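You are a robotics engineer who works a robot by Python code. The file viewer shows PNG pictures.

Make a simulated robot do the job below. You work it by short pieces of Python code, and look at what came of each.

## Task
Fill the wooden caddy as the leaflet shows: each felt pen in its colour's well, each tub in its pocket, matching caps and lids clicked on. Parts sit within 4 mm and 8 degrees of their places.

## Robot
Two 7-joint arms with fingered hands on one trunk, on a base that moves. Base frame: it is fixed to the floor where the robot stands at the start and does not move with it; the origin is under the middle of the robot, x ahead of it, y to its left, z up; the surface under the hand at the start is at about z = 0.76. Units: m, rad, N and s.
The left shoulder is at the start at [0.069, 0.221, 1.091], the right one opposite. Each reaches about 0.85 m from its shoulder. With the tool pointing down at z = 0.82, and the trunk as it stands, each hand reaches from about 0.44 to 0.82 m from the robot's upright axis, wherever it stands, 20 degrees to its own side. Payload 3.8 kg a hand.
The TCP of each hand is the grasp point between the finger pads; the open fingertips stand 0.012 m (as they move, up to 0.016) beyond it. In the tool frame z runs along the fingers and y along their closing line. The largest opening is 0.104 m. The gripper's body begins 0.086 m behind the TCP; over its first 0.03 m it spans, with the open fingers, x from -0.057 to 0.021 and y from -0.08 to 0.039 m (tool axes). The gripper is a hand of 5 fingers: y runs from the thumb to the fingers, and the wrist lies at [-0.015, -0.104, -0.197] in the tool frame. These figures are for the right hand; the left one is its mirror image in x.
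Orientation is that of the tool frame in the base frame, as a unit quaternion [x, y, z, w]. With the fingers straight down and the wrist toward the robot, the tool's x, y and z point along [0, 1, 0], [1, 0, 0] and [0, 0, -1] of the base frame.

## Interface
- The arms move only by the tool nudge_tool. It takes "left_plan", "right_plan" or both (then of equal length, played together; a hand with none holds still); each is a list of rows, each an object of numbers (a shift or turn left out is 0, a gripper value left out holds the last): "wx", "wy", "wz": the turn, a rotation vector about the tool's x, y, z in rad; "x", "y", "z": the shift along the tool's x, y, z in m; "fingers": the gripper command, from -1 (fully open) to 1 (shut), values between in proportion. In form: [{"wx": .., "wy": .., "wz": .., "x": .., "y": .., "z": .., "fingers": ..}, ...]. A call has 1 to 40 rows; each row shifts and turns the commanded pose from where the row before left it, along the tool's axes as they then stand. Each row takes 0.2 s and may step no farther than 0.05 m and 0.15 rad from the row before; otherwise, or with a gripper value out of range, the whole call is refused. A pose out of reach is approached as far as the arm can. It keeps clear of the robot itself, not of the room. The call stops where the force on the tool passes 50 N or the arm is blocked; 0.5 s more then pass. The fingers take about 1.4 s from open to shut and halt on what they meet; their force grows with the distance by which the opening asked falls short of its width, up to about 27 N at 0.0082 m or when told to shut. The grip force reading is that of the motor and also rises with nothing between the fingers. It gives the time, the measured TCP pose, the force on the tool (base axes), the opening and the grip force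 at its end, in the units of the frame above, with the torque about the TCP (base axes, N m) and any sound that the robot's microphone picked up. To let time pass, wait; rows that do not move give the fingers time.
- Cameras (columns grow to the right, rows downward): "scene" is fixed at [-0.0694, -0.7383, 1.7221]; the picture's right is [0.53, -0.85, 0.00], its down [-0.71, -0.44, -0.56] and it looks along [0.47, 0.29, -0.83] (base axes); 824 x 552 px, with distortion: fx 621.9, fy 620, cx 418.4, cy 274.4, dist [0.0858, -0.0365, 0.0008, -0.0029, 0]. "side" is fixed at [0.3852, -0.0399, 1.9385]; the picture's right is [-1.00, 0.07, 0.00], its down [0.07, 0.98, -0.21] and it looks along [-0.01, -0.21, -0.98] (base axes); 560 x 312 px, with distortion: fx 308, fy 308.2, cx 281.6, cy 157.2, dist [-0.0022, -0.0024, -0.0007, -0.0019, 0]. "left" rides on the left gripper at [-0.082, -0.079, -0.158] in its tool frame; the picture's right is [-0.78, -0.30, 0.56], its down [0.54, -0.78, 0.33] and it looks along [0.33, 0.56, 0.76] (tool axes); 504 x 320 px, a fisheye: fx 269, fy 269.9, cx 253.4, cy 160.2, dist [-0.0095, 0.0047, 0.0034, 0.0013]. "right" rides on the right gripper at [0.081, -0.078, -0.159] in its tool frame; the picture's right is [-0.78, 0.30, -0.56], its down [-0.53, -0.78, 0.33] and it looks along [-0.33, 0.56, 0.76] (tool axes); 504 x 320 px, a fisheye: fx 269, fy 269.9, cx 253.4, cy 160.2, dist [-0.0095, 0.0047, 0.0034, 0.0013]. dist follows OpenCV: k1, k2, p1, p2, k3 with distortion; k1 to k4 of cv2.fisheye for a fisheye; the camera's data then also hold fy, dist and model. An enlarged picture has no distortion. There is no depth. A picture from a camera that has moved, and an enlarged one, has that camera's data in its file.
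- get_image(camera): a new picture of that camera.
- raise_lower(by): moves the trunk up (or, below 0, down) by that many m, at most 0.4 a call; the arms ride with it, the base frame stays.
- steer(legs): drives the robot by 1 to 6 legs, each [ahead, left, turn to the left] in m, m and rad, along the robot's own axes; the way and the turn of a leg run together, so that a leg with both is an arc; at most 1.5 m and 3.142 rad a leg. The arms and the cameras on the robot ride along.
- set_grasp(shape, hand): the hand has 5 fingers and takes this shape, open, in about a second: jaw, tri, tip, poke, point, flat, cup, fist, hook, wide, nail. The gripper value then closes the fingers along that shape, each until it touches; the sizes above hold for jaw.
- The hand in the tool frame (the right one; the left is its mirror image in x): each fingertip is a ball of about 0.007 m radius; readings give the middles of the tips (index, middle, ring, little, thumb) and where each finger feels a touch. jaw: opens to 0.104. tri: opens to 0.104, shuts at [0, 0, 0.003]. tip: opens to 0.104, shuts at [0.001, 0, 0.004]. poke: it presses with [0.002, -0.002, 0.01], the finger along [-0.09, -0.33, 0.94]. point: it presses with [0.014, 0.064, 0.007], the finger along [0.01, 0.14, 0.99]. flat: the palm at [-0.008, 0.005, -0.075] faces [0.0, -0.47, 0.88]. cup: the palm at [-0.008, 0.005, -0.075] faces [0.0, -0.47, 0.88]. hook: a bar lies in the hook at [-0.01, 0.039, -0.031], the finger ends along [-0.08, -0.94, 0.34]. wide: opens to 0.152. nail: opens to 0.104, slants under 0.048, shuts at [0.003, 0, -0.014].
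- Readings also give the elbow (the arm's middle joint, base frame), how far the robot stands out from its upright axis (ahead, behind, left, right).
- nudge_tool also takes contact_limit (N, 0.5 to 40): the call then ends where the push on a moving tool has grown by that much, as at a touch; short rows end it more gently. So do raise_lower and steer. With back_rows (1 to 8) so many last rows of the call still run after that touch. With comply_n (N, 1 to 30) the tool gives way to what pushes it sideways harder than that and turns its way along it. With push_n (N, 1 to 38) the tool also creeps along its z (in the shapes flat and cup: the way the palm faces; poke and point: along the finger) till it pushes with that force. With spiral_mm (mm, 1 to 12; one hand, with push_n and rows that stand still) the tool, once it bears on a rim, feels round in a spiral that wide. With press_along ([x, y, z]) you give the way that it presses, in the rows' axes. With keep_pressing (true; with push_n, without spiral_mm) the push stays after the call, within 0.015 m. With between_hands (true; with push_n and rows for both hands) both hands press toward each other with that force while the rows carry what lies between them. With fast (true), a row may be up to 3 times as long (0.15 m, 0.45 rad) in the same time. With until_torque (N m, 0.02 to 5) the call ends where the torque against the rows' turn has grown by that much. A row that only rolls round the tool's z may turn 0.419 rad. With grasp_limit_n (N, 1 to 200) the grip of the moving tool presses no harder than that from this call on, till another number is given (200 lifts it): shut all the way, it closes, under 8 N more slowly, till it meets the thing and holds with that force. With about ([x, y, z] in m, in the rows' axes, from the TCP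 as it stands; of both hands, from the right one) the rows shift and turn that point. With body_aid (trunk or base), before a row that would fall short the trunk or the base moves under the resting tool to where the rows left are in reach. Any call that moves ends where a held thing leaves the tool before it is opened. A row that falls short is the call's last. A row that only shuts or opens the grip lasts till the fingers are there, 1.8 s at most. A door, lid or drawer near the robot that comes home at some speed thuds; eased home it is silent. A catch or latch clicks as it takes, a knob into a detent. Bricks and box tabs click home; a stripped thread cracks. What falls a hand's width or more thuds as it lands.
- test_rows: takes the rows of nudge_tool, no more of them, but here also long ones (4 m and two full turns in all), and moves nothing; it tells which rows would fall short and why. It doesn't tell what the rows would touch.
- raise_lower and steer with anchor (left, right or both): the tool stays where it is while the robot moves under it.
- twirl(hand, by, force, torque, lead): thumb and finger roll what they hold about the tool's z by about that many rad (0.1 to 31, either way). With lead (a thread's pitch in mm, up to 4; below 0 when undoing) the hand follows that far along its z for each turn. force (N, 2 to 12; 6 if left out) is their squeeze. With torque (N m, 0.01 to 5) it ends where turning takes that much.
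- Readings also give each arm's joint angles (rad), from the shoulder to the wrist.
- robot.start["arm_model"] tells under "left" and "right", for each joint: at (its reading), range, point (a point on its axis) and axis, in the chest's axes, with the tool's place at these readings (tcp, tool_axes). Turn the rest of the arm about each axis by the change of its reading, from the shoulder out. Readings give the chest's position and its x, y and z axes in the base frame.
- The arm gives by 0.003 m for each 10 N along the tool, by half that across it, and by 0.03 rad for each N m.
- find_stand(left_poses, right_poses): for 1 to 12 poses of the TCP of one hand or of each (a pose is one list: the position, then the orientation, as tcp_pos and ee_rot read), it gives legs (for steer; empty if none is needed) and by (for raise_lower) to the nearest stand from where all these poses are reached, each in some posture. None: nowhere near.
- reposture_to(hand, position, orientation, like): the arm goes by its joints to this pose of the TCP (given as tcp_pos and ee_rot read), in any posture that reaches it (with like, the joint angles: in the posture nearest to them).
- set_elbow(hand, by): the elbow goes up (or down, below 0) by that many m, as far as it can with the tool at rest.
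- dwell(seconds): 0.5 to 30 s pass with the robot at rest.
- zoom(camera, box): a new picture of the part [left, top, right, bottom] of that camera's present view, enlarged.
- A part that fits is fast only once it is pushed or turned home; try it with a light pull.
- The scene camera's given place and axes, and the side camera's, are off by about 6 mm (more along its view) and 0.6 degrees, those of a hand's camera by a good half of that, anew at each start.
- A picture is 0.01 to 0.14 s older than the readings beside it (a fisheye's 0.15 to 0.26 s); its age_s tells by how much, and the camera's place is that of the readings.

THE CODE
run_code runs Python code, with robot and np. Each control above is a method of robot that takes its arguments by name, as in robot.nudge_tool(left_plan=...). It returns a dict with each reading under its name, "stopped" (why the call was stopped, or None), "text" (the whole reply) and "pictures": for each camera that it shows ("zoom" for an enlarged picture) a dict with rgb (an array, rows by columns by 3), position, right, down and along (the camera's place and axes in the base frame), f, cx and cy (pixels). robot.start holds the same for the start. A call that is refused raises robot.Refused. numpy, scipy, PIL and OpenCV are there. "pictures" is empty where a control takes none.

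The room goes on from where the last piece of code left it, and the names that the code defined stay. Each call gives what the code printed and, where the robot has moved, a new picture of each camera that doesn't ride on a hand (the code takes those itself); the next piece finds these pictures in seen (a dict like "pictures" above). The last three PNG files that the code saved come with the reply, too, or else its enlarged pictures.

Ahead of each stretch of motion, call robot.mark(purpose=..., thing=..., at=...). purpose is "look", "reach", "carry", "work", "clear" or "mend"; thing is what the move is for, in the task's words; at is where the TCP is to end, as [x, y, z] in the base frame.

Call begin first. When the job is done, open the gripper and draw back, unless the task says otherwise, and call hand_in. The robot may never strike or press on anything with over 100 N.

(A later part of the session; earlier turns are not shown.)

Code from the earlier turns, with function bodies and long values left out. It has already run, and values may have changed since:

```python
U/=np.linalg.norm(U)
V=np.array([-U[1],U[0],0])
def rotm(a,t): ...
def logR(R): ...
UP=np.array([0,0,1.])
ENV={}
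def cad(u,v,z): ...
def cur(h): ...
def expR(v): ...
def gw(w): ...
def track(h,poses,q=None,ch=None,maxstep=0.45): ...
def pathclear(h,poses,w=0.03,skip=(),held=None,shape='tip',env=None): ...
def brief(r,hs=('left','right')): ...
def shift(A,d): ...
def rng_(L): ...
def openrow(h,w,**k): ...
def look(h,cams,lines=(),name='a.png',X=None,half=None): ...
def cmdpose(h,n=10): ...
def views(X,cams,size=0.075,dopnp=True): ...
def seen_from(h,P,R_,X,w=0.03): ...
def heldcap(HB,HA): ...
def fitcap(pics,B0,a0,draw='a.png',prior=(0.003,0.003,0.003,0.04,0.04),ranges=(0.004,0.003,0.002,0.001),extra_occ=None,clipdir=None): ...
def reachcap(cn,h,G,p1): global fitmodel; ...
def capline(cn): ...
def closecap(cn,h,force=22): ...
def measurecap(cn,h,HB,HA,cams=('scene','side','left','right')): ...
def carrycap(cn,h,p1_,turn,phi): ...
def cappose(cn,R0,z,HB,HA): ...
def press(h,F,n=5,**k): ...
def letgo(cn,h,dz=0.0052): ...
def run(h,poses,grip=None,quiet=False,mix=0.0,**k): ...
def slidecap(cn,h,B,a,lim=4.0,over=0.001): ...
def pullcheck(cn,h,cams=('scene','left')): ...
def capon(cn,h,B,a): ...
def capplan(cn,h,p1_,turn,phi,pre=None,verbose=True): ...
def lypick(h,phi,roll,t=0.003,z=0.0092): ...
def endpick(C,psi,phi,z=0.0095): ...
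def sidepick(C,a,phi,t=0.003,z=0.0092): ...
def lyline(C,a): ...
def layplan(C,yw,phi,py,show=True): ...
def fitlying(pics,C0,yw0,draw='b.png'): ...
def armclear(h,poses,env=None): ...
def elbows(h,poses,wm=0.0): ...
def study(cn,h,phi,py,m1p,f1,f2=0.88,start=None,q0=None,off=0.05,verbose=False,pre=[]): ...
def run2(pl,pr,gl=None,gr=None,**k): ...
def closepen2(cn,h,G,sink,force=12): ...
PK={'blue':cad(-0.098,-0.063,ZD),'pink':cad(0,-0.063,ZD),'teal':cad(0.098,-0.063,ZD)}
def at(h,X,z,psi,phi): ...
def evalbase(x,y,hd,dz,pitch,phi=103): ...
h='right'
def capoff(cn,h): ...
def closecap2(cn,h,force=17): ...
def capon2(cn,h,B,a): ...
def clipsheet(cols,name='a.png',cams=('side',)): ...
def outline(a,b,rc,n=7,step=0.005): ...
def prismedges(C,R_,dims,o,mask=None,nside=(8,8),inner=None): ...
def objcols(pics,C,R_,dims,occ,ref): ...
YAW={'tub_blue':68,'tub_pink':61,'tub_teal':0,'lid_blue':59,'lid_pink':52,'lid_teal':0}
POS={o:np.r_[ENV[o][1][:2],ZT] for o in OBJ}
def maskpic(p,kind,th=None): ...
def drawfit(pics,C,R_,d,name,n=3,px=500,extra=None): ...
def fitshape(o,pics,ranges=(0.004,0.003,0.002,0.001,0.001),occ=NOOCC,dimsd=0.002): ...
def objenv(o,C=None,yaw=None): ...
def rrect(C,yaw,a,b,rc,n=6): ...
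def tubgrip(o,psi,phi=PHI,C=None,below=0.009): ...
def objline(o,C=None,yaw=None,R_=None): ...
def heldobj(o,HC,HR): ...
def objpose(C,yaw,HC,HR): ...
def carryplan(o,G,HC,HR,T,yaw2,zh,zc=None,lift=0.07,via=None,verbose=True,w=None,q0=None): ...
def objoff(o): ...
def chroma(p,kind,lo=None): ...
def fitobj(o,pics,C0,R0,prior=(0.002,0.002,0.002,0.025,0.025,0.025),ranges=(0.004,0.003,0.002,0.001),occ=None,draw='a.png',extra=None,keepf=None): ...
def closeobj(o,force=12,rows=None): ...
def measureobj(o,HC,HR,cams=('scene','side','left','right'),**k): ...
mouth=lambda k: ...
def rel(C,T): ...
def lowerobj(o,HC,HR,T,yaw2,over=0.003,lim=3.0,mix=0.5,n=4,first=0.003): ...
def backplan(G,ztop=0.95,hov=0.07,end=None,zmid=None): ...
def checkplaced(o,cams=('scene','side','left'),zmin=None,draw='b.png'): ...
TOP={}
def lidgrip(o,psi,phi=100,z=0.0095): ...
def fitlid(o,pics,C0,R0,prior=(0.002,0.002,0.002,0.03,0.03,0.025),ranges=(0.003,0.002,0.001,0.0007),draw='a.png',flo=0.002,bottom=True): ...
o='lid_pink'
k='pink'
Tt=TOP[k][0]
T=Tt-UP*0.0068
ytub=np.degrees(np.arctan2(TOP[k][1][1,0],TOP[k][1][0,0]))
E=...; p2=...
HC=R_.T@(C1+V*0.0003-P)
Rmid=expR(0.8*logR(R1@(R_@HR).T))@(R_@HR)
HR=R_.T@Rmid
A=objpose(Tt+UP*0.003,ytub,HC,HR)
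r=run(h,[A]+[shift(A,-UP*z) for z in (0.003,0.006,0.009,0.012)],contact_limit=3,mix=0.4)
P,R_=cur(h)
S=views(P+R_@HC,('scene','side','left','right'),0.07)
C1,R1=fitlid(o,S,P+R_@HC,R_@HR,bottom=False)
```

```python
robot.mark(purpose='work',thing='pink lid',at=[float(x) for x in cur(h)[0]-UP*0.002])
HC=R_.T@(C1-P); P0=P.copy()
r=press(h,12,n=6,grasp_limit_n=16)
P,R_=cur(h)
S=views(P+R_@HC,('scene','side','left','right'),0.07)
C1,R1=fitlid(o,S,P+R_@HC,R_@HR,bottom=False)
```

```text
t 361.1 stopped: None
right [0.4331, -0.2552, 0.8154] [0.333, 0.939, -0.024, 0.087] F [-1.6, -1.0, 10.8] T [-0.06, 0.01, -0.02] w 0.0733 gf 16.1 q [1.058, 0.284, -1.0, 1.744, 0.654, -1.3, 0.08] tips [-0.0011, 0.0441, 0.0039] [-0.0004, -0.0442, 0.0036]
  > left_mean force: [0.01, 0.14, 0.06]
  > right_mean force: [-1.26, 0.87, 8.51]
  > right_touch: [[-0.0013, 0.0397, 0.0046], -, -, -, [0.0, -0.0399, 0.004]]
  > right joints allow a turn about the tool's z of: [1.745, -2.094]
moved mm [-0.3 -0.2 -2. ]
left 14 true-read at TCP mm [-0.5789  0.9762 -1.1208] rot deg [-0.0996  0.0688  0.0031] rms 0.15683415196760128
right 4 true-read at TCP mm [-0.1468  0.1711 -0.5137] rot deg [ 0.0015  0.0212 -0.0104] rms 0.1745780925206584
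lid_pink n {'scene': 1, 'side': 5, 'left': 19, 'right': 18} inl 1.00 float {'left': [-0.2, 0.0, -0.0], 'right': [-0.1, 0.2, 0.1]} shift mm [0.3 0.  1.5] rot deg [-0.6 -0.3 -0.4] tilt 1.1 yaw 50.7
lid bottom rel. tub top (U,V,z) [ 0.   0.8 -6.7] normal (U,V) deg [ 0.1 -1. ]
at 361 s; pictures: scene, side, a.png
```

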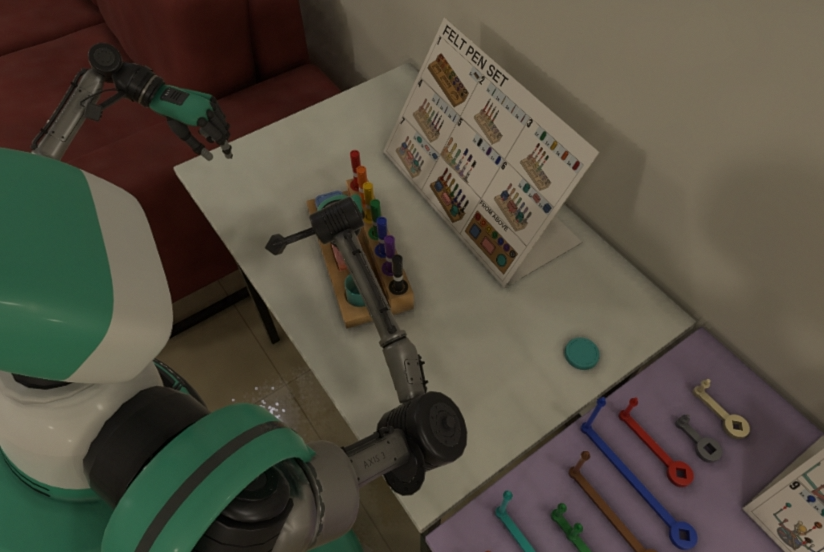

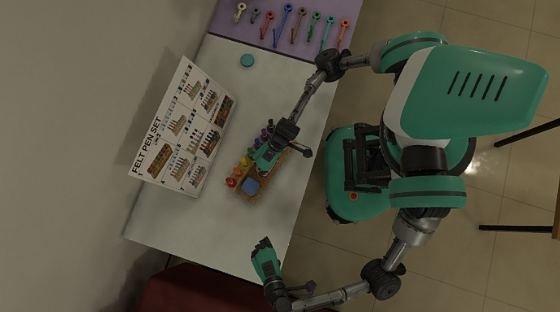

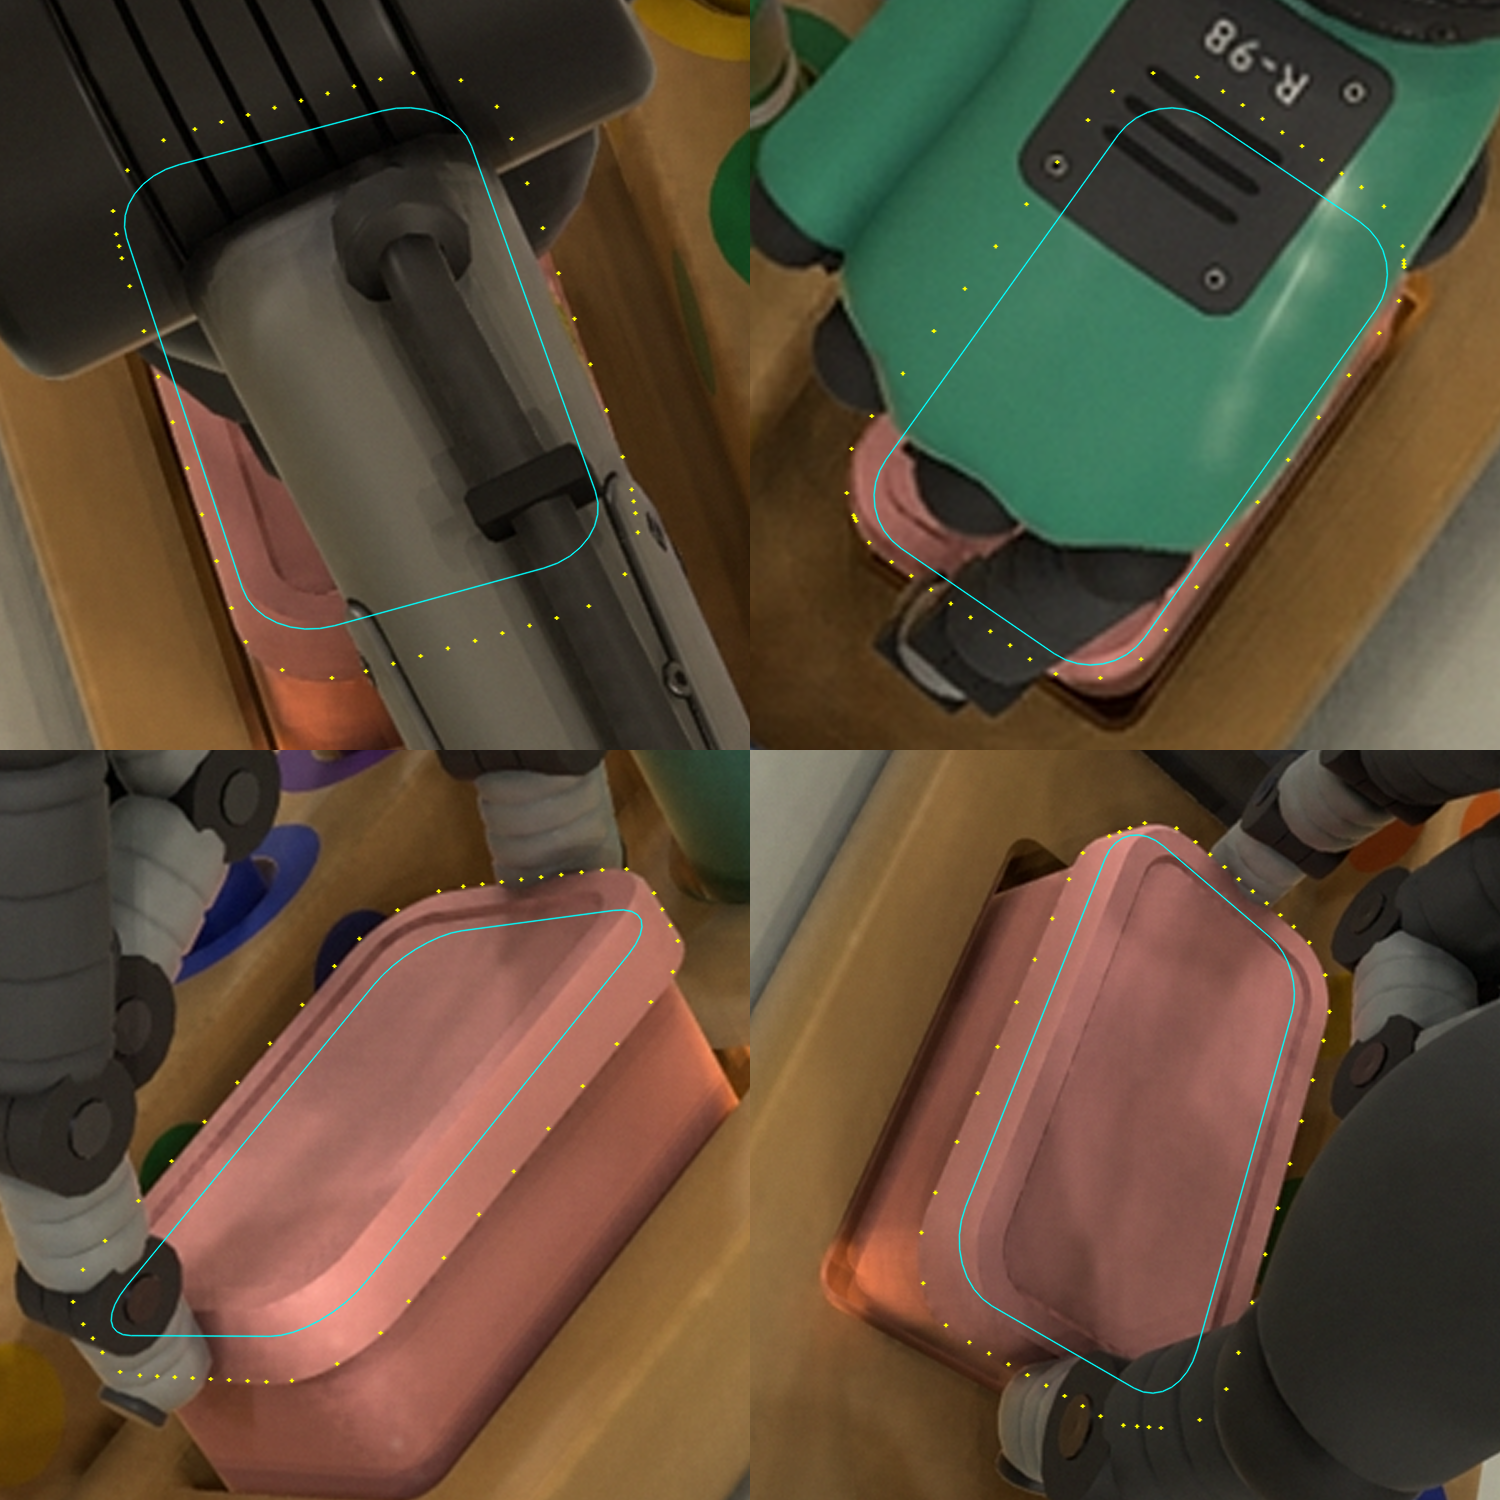

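```python
HC=R_.T@(C1-P)
r=press(h,18,n=6,grasp_limit_n=20)
P,R_=cur(h)
S=views(P+R_@HC,('scene','side','left','right'),0.07)
C1,R1=fitlid(o,S,P+R_@HC,R_@HR,bottom=False)
```

```text
t 362.5 stopped: None
right [0.4332, -0.2547, 0.814] [0.332, 0.939, -0.023, 0.086] F [-1.3, 0.5, 18.5] T [-0.17, 0.12, -0.02] w 0.0704 gf 20.3 q [1.052, 0.284, -1.002, 1.744, 0.649, -1.293, 0.08] tips [-0.001, 0.0424, 0.0046] [-0.0004, -0.0442, 0.0036]
  > left_mean force: [0.06, -0.05, 0.09]
  > right_mean force: [-1.47, 0.49, 15.56]
  > right_touch: [[-0.0012, 0.0401, 0.0046], -, -, -, [-0.0004, -0.0404, 0.003]]
  > right joints allow a turn about the tool's z of: [1.745, -2.094]
  > heard: snap
moved mm [ 0.1  0.5 -1.4]
left 14 true-read at TCP mm [-0.6221  0.8756 -1.0753] rot deg [-0.0948  0.0647  0.0005] rms 0.15819778300451712
right 4 true-read at TCP mm [0.2443 0.4298 0.2718] rot deg [-0.0171 -0.0104  0.0171] rms 0.10975630045083341
lid_pink n {'scene': 2, 'side': 5, 'left': 19, 'right': 17} inl 0.98 float {'left': [-0.2, -0.0, 0.0], 'right': [-0.1, 0.1, -0.0]} shift mm [-0.4 -0.1  0.4] rot deg [-1.2  0.2 -0.1] tilt 1.1 yaw 51.0
lid bottom rel. tub top (U,V,z) [-0.1  0.3 -7.8] normal (U,V) deg [-0.6 -1. ]
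at 363 s; pictures: scene, side, a.png
```

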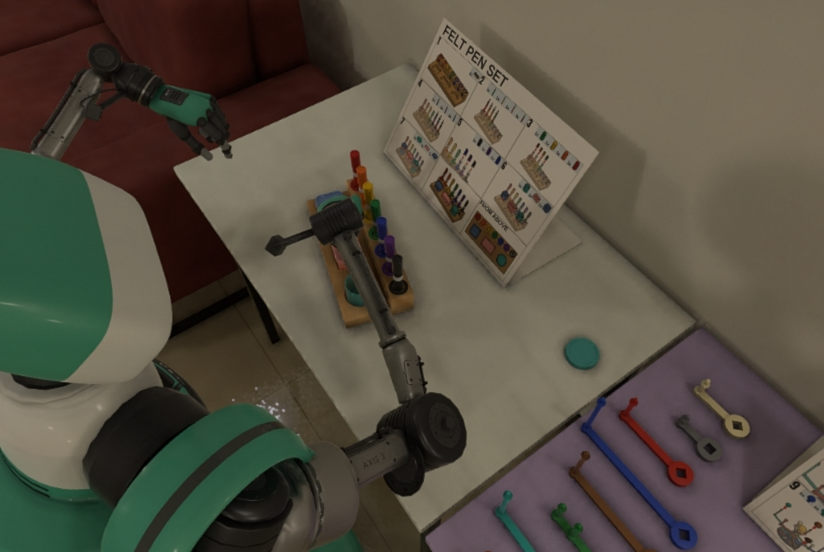

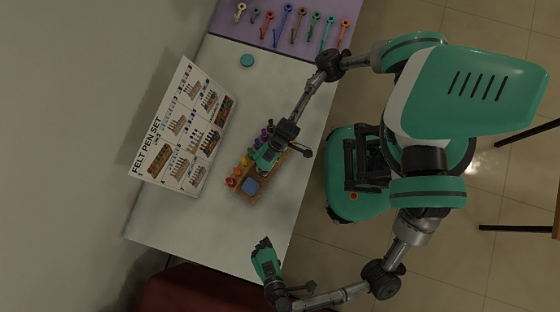

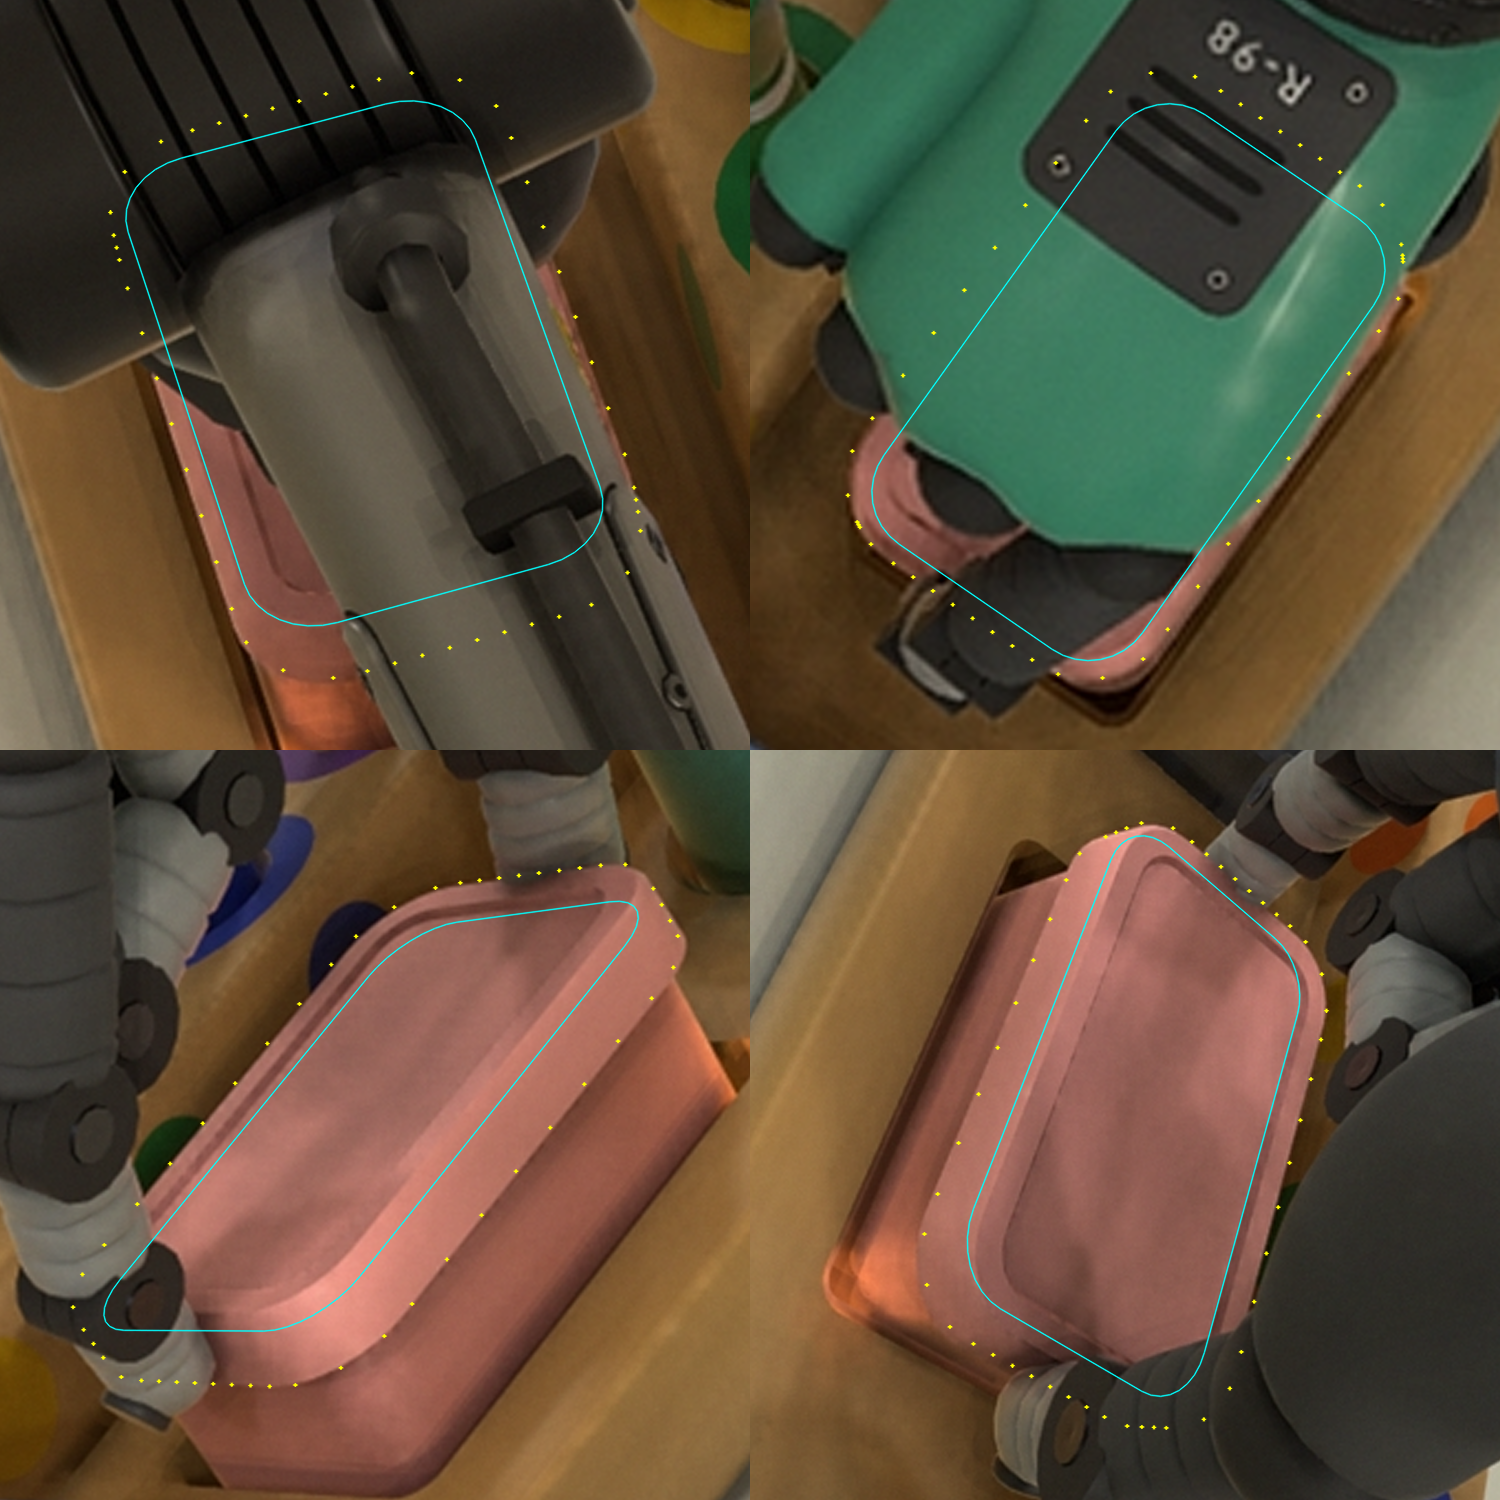

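```python
HC=R_.T@(C1-P); Pseat=cur(h); Cc=cmdpose(h); print((Cc-Pseat[0])*1000)
A=(np.r_[Cc[:2],Pseat[0][2]],Pseat[1])
r=run(h,[shift(A,UP*z) for z in (0.001,0.007,0.0135,0.0135,0.0135)],mix=0.0,grasp_limit_n=12)
P,R_=cur(h)
S=views(P+R_@HC,('scene','side','left','right'),0.07)
C1,R1=fitlid(o,S,P+R_@HC-UP*0.002,R_@HR,bottom=False)
```

```text
[  0.9386  -0.7816 -10.0842]
t 363.9 stopped: None
right [0.4352, -0.2566, 0.8273] [0.333, 0.939, -0.026, 0.085] F [-0.5, -0.5, -0.3] T [-0.02, 0.03, 0.0] w 0.074 gf 12.3 q [1.075, 0.279, -0.986, 1.752, 0.67, -1.33, 0.08] tips [0.0002, 0.0431, 0.0033] [0.0003, -0.0452, 0.0028]
  > left_mean force: [-0.15, 0.26, -0.17]
  > right_mean force: [0.2, 0.49, -0.44]
  > right_touch: [[-0.0003, 0.0395, 0.0044], -, -, -, [-0.0003, -0.0398, 0.0041]]
  > right joints allow a turn about the tool's z of: [1.571, -2.094]
C-M before [  0.9452  -0.7682 -10.1309] err mm [ 1.0614 -1.1184 -0.2   ] deg [-0.2749  0.2191 -0.1398]
left 14 true-read at TCP mm [-1.1477 -0.5675 -0.3907] rot deg [-0.1831 -0.0048 -0.1162] rms 0.2008363458727117
right 3 true-read at TCP mm [-0.6082  0.7586 -0.2008] rot deg [-0.0093  0.0179  0.0356] rms 0.13957671924161566
lid_pink n {'scene': 0, 'side': 6, 'left': 25, 'right': 23} inl 0.96 float {'left': [-0.1, -0.0, 0.1], 'right': [-0.1, -0.3, -0.1]} shift mm [-1.4  1.1 -0.3] rot deg [ 0.7  1.7 -0.5] tilt 1.5 yaw 50.5
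lid bottom rel. tub top (U,V,z) [0.2 1.3 3.2] normal (U,V) deg [-0.5  1.4]
at 364 s; pictures: scene, side, a.png
```

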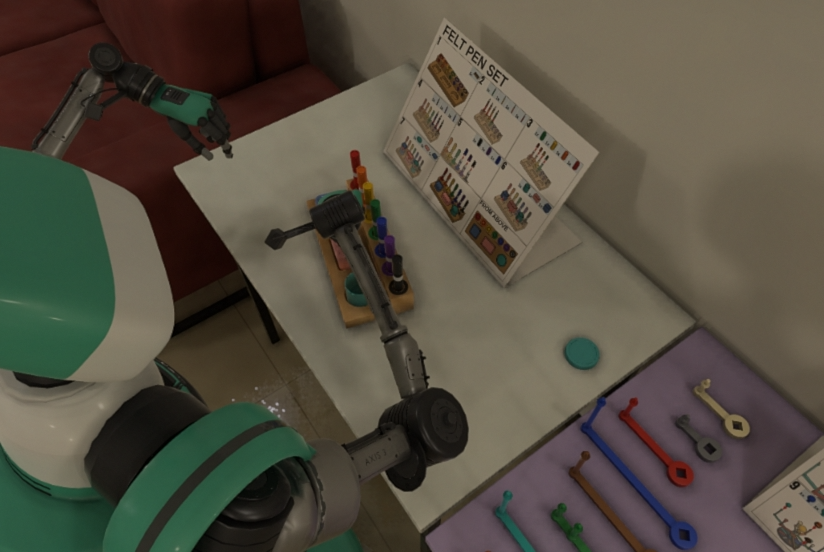

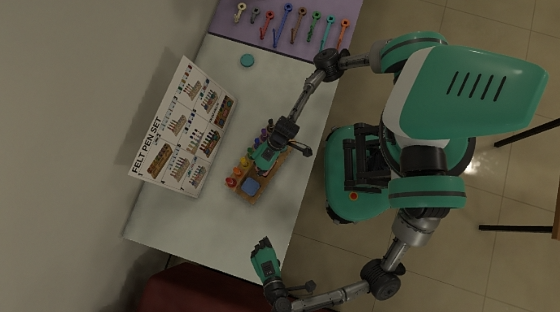

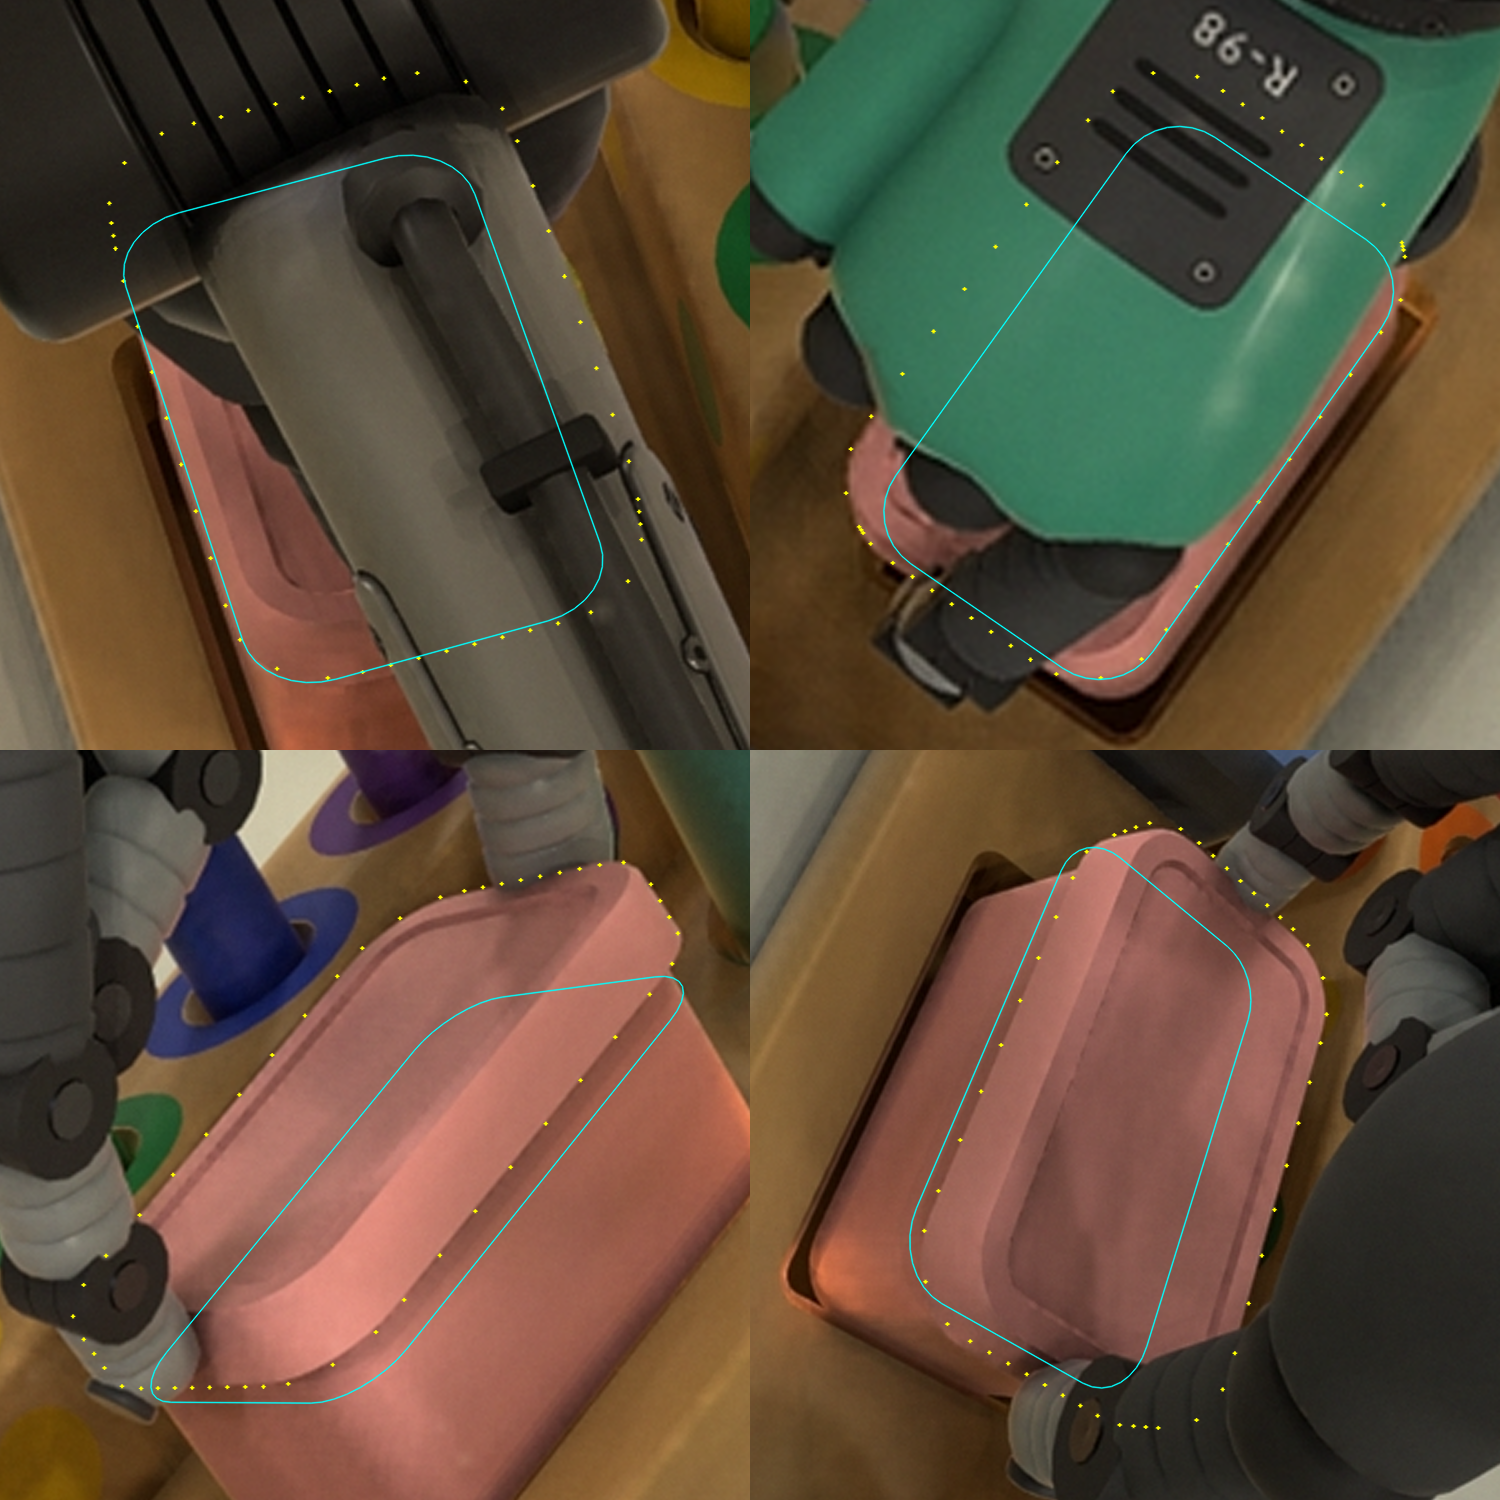

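```python
HC=R_.T@(C1-P); A=cur(h); B=(A[0]-U*0.0008-V*0.0016,rotm(UP,np.radians(0.5))@A[1])
robot.mark(purpose='carry',thing='pink tub with its lid',at=[float(x) for x in B[0]-UP*0.011])
r=run(h,[shift(B,-UP*z) for z in (0.004,0.008,0.011,0.014)],contact_limit=3,mix=0.6)
P,R_=cur(h)
S=views(P+R_@HC,('scene','side','left','right'),0.07)
C1,R1=fitlid(o,S,P+R_@HC,R_@HR,bottom=False); print('rel pocket',rel(C1,PK['pink']))
o2='lid_teal'
S=views(POS[o2]+UP*0.005,('scene','side'),0.06)
Cp,Rp=fitobj(o2,S,POS[o2],rotm(UP,np.radians(YAW[o2])),prior=(0.002,0.002,1e-4,1e-4,1e-4,0.03),draw='b.png')
print(POS[o2],Cp,YAW[o2])
```

```text
t 365.5 stopped: stopped in row 4 (right hand): the force on the tool changed by as much as was asked; the commanded pose now lies on the row's line, as far along as the tool got
right [0.4333, -0.2554, 0.816] [0.329, 0.94, -0.026, 0.086] F [0.2, 0.5, 1.9] T [-0.01, 0.01, 0.03] w 0.0744 gf 12.1 q [1.059, 0.281, -0.997, 1.744, 0.661, -1.307, 0.072] tips [0.0009, 0.0437, 0.0042] [0.0003, -0.0452, 0.0028]
  > right_touch: [[0.0015, 0.0386, 0.0041], -, -, -, [-0.0002, -0.0389, 0.004]]
  > right joints allow a turn about the tool's z of: [1.745, -2.094]
  > stopped in row 4 (right hand): the force on the tool changed by as much as was asked; the commanded pose now lies on the row's line, as far along as the tool got
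C-M before [-1.0326  0.7202 -0.1623] err mm [-1.1548 -0.4263  2.7   ] deg [-0.0737 -0.0862 -0.0286]
left 14 true-read at TCP mm [-1.1296 -0.5666 -0.6439] rot deg [-0.1858  0.0098 -0.106 ] rms 0.20183482328915572
right 4 true-read at TCP mm [-0.5875 -0.2494 -0.5982] rot deg [-0.0029  0.0378 -0.0294] rms 0.16542860916632707
lid_pink n {'scene': 0, 'side': 6, 'left': 20, 'right': 20} inl 0.98 float {'left': [-0.1, -0.1, 0.2], 'right': [-0.1, -0.1, -0.2]} shift mm [0.9 0.9 0.6] rot deg [-1.3  0.  -0.1] tilt 1.5 yaw 51.3
lid bottom rel. tub top (U,V,z) [-0.8 -0.7 -7.4] normal (U,V) deg [-0.9 -1.2]
rel pocket [ 0.1  0.1 33.2]
lid_teal n {'scene': 54, 'side': 54} inl 0.99 float {} shift mm [ 0.  -0.1 -0.1] rot deg [-0. -0. -0.] tilt 0.0 yaw -0.0
[ 0.4836 -0.712   0.7604] [ 0.4836 -0.7121  0.7603] -1.438526266695168e-06
at 366 s; pictures: scene, side, a.png, b.png
```

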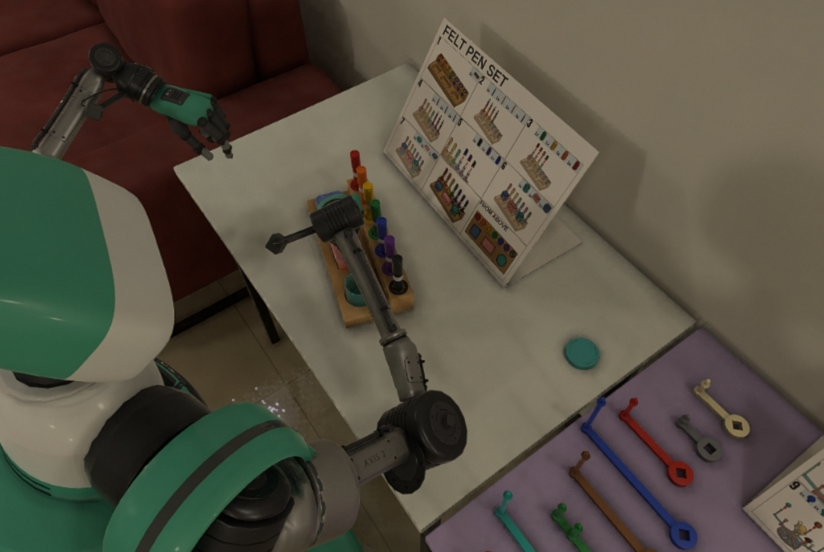

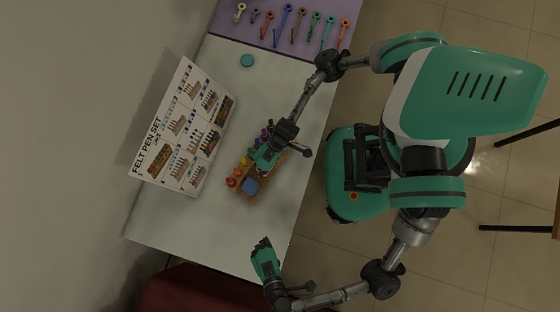

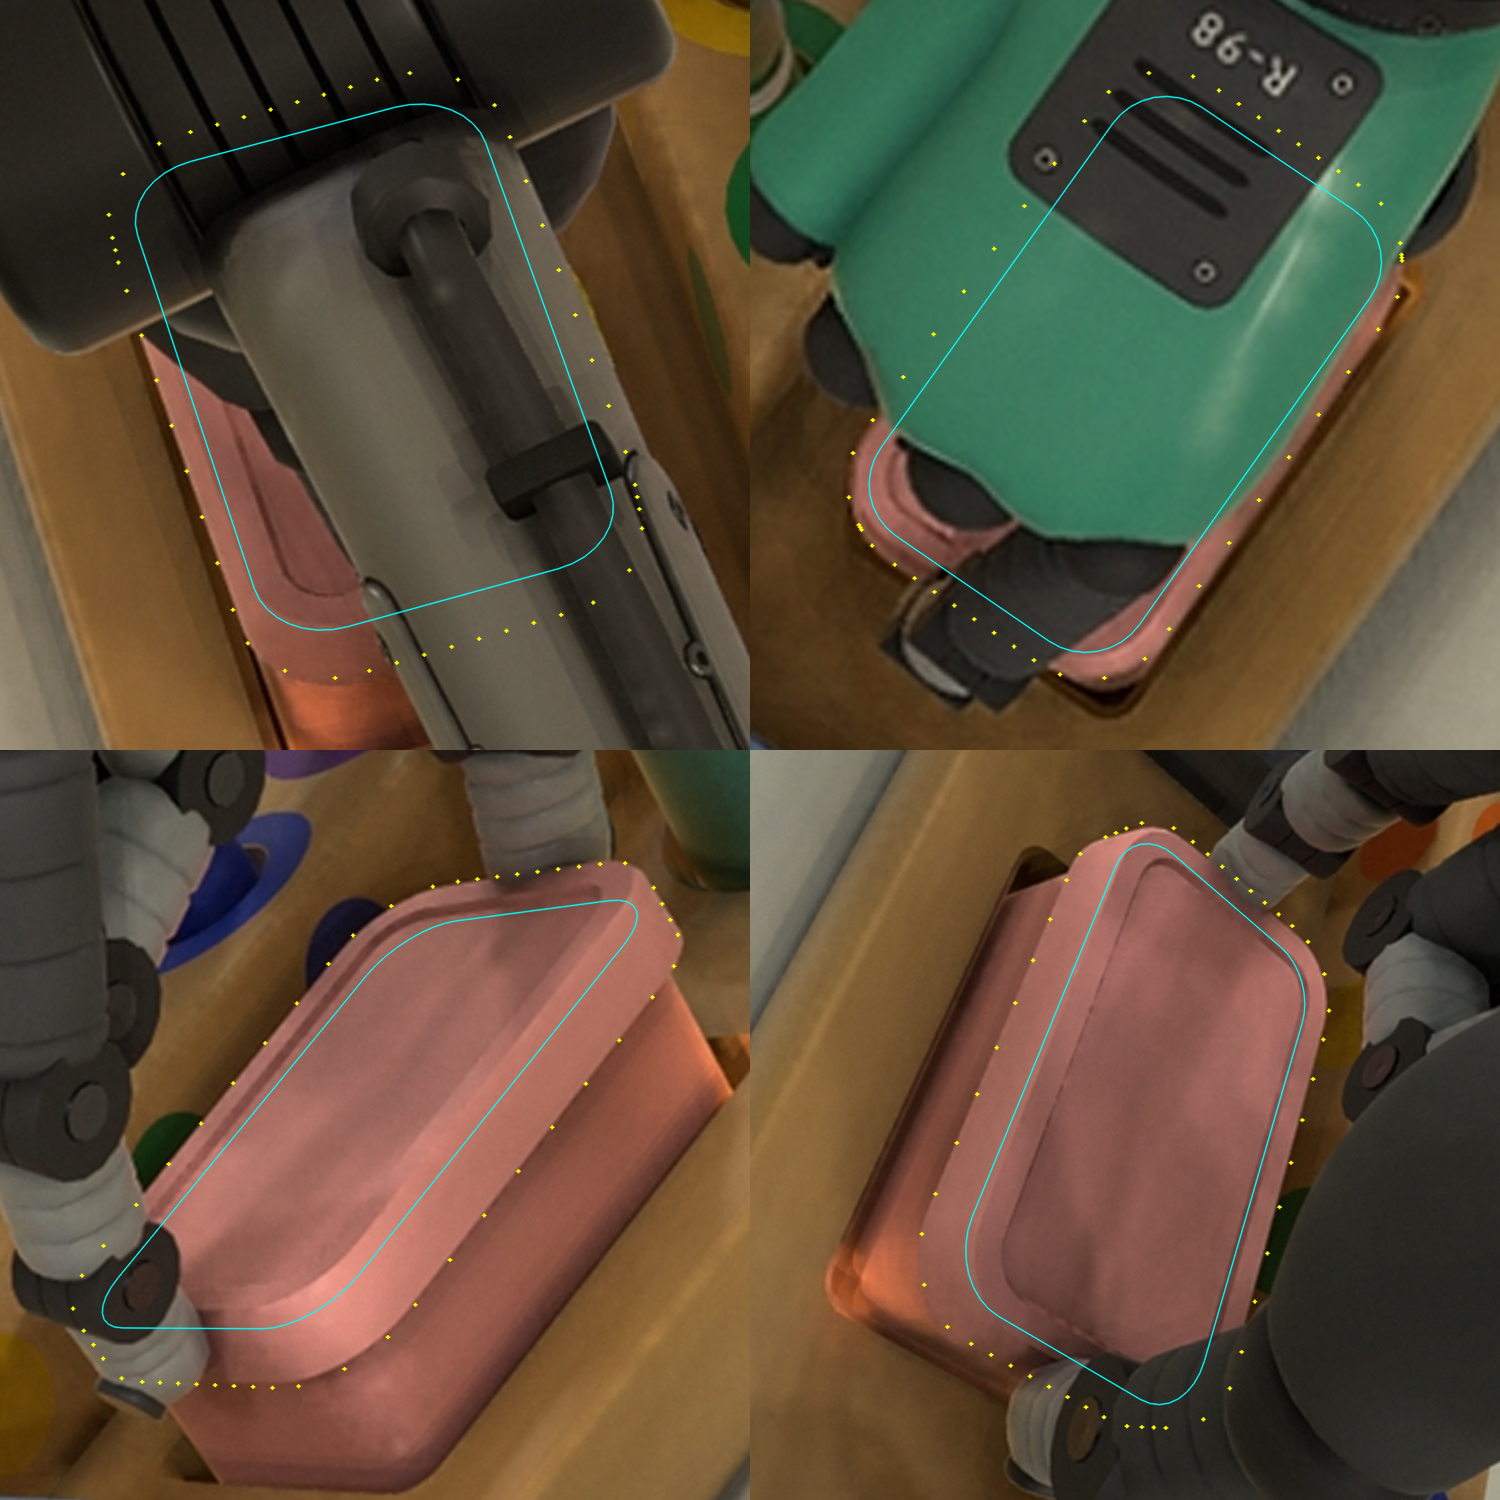

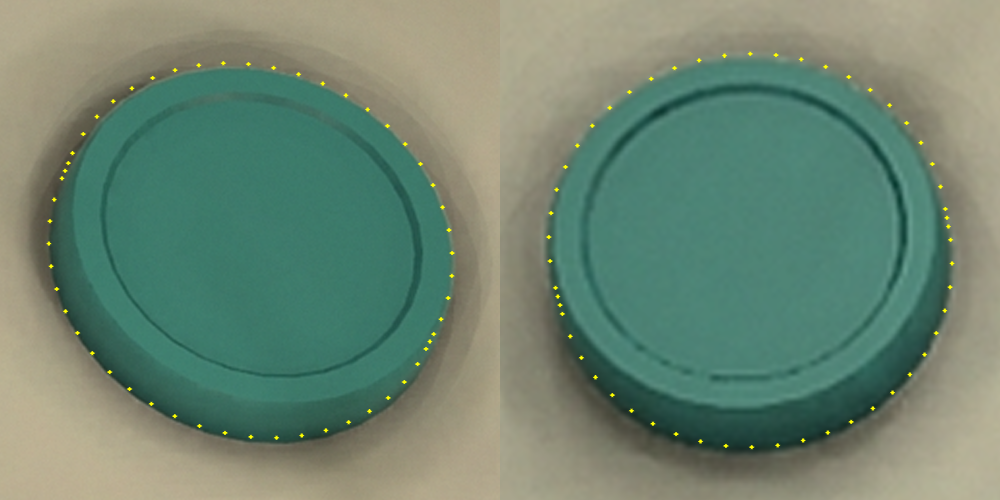

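```python
POS['lid_pink']=C1.copy(); YAW['lid_pink']=51.3; ENV['lid_pink']=objenv('lid_pink')
print(pathclear('right',[cur(h)],0.088,skip=('lid_pink','tub_pink')))
for psi in (20,30,40,51):
    G2=lidgrip(o2,psi,100); p=backplan(G2,ztop=0.96,end=shift(G2,UP*0.010))
    q,m=track('right',p); ws=np.interp(np.arange(len(p)),[0,3,8],[0.088,0.088,0.070])
    print(psi,len(p),np.round(m,2) if q is not None else ('none',m))
    print([pathclear('right',[pp],w_,skip=())[0] for pp,w_ in zip(p,ws)])
    if q is not None: print('q',np.round(q[-1],2))
```

```text
[(9, 'pen_green')]
20 19 [0.69 0.63 0.55 0.47 0.43 0.43 0.43 0.46 0.49 0.53 0.58 0.63 0.67 0.72 0.77 0.82 0.88 0.93 0.95]
[(6, 'lid_pink'), (14, 'pen_green'), (38, 'pen_green'), (52, 'pen_yellow'), (47, 'pen_purple'), (38, 'pen_green'), (39, 'pen_black'), (48, 'pen_black'), (69, 'pen_purple'), (90, 'pen_black'), (112, 'pen_black'), (91, 'leaf'), (75, 'leaf'), (77, 'leaf'), (87, 'lid_teal'), (70, 'lid_teal'), (41, 'lid_teal'), (15, 'lid_teal'), (8, 'lid_teal')]
q [ 0.76  0.93 -0.44  1.5   1.02 -1.06 -0.29]
30 19 [0.69 0.63 0.55 0.48 0.44 0.44 0.45 0.48 0.51 0.56 0.6  0.65 0.7  0.74 0.78 0.82 0.88 0.93 0.95]
[(6, 'lid_pink'), (14, 'pen_green'), (38, 'pen_green'), (52, 'pen_yellow'), (47, 'pen_purple'), (39, 'pen_green'), (39, 'pen_black'), (50, 'pen_black'), (66, 'pen_purple'), (86, 'pen_black'), (108, 'pen_black'), (95, 'leaf'), (78, 'leaf'), (77, 'leaf'), (86, 'lid_teal'), (67, 'other'), (40, 'lid_teal'), (13, 'lid_teal'), (6, 'lid_teal')]
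q [ 0.79  0.94 -0.45  1.44  1.18 -1.06 -0.55]
40 19 [0.69 0.63 0.55 0.48 0.45 0.45 0.46 0.5  0.54 0.58 0.62 0.66 0.7  0.74 0.77 0.8  0.85 0.89 0.91]
[(6, 'lid_pink'), (14, 'pen_green'), (38, 'pen_green'), (52, 'pen_yellow'), (46, 'pen_purple'), (39, 'pen_green'), (40, 'pen_black'), (51, 'pen_purple'), (64, 'pen_purple'), (83, 'pen_black'), (104, 'pen_black'), (99, 'leaf'), (81, 'leaf'), (78, 'leaf'), (85, 'lid_teal'), (63, 'other'), (40, 'lid_teal'), (12, 'lid_teal'), (3, 'lid_teal')]
q [ 0.85  0.93 -0.48  1.35  1.34 -1.1  -0.8 ]
51 19 [0.69 0.63 0.55 0.48 0.45 0.46 0.48 0.51 0.55 0.59 0.63 0.67 0.7  0.72 0.74 0.75 0.78 0.82 0.84]
[(6, 'lid_pink'), (14, 'pen_green'), (38, 'pen_green'), (53, 'pen_yellow'), (46, 'pen_purple'), (40, 'pen_green'), (40, 'pen_blue'), (49, 'pen_purple'), (61, 'pen_purple'), (79, 'pen_black'), (100, 'pen_black'), (103, 'leaf'), (85, 'leaf'), (80, 'leaf'), (84, 'lid_teal'), (59, 'other'), (36, 'other'), (12, 'lid_teal'), (4, 'lid_teal')]
q [ 0.93  0.92 -0.54  1.24  1.48 -1.17 -1.07]
at 366 s; pictures: none, as the robot has not moved
```

```python
robot.mark(purpose='clear',thing='pink lid',at=[float(x) for x in cur(h)[0]+UP*0.08])
r=openrow(h,0.089); brief(r,(h,))
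o='lid_teal'; G=lidgrip(o,40,100)
p=backplan(G,ztop=0.955,end=shift(G,UP*0.009)); ws=np.interp(np.arange(len(p)),[0,3,9],[0.089,0.089,0.071])
print(min(pathclear('right',[pp],w_)[0] for pp,w_ in zip(p[1:-1],ws[1:-1])))
robot.mark(purpose='reach',thing='teal lid',at=[float(x) for x in G[0]])
r=run(h,p,grip=[gw(w_) for w_ in ws],mix=0.2)
objoff(o)
S=look(h,('scene','side','right'),objline(o),X=POS[o]+UP*0.005,half={'scene':50,'side':30,'left':80,'right':110})
```

```text
t 367.0 stopped: None
right [0.4324, -0.2534, 0.8157] [0.329, 0.94, -0.026, 0.084] F [0.1, -0.4, 0.0] T [-0.02, 0.0, 0.0] w 0.0882 gf 0.1 q [1.059, 0.281, -0.997, 1.744, 0.661, -1.306, 0.072] tips [0.0001, 0.0519, 0.0044] [0.0004, -0.0529, 0.0026]
  > left_mean force: [0.11, 0.09, -0.07]
  > right_mean force: [0.05, 0.21, 0.41]
  > right joints allow a turn about the tool's z of: [1.745, -2.094]
(11, 'lid_teal')
t 371.3 stopped: None
right [0.4857, -0.7127, 0.7808] [0.419, 0.904, -0.034, 0.079] F [-0.1, 0.1, 0.0] T [-0.02, 0.0, 0.0] w 0.0698 gf 0.1 q [0.787, 0.859, -0.346, 1.356, 1.251, -1.162, -0.831] tips [-0.001, 0.0427, 0.0039] [0.0005, -0.0428, 0.0031]
  > right joints allow a turn about the tool's z of: [3.316, -1.047]
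C-M before [ 1.5567 -1.0315  0.1967] err mm [ 1.9896 -1.0936 -1.1554] deg [ 0.2793 -0.1189  0.2887]
axis in tool (measured) [ 2.3831 -1.1259  2.6339] (commanded) [ 1.428  -2.0611  3.347 ] tips [[-0.001, 0.0427, 0.0039], [0.0005, -0.0428, 0.0031]] heights [16.882  17.0089]
at 371 s; pictures: scene, side, a.png
```

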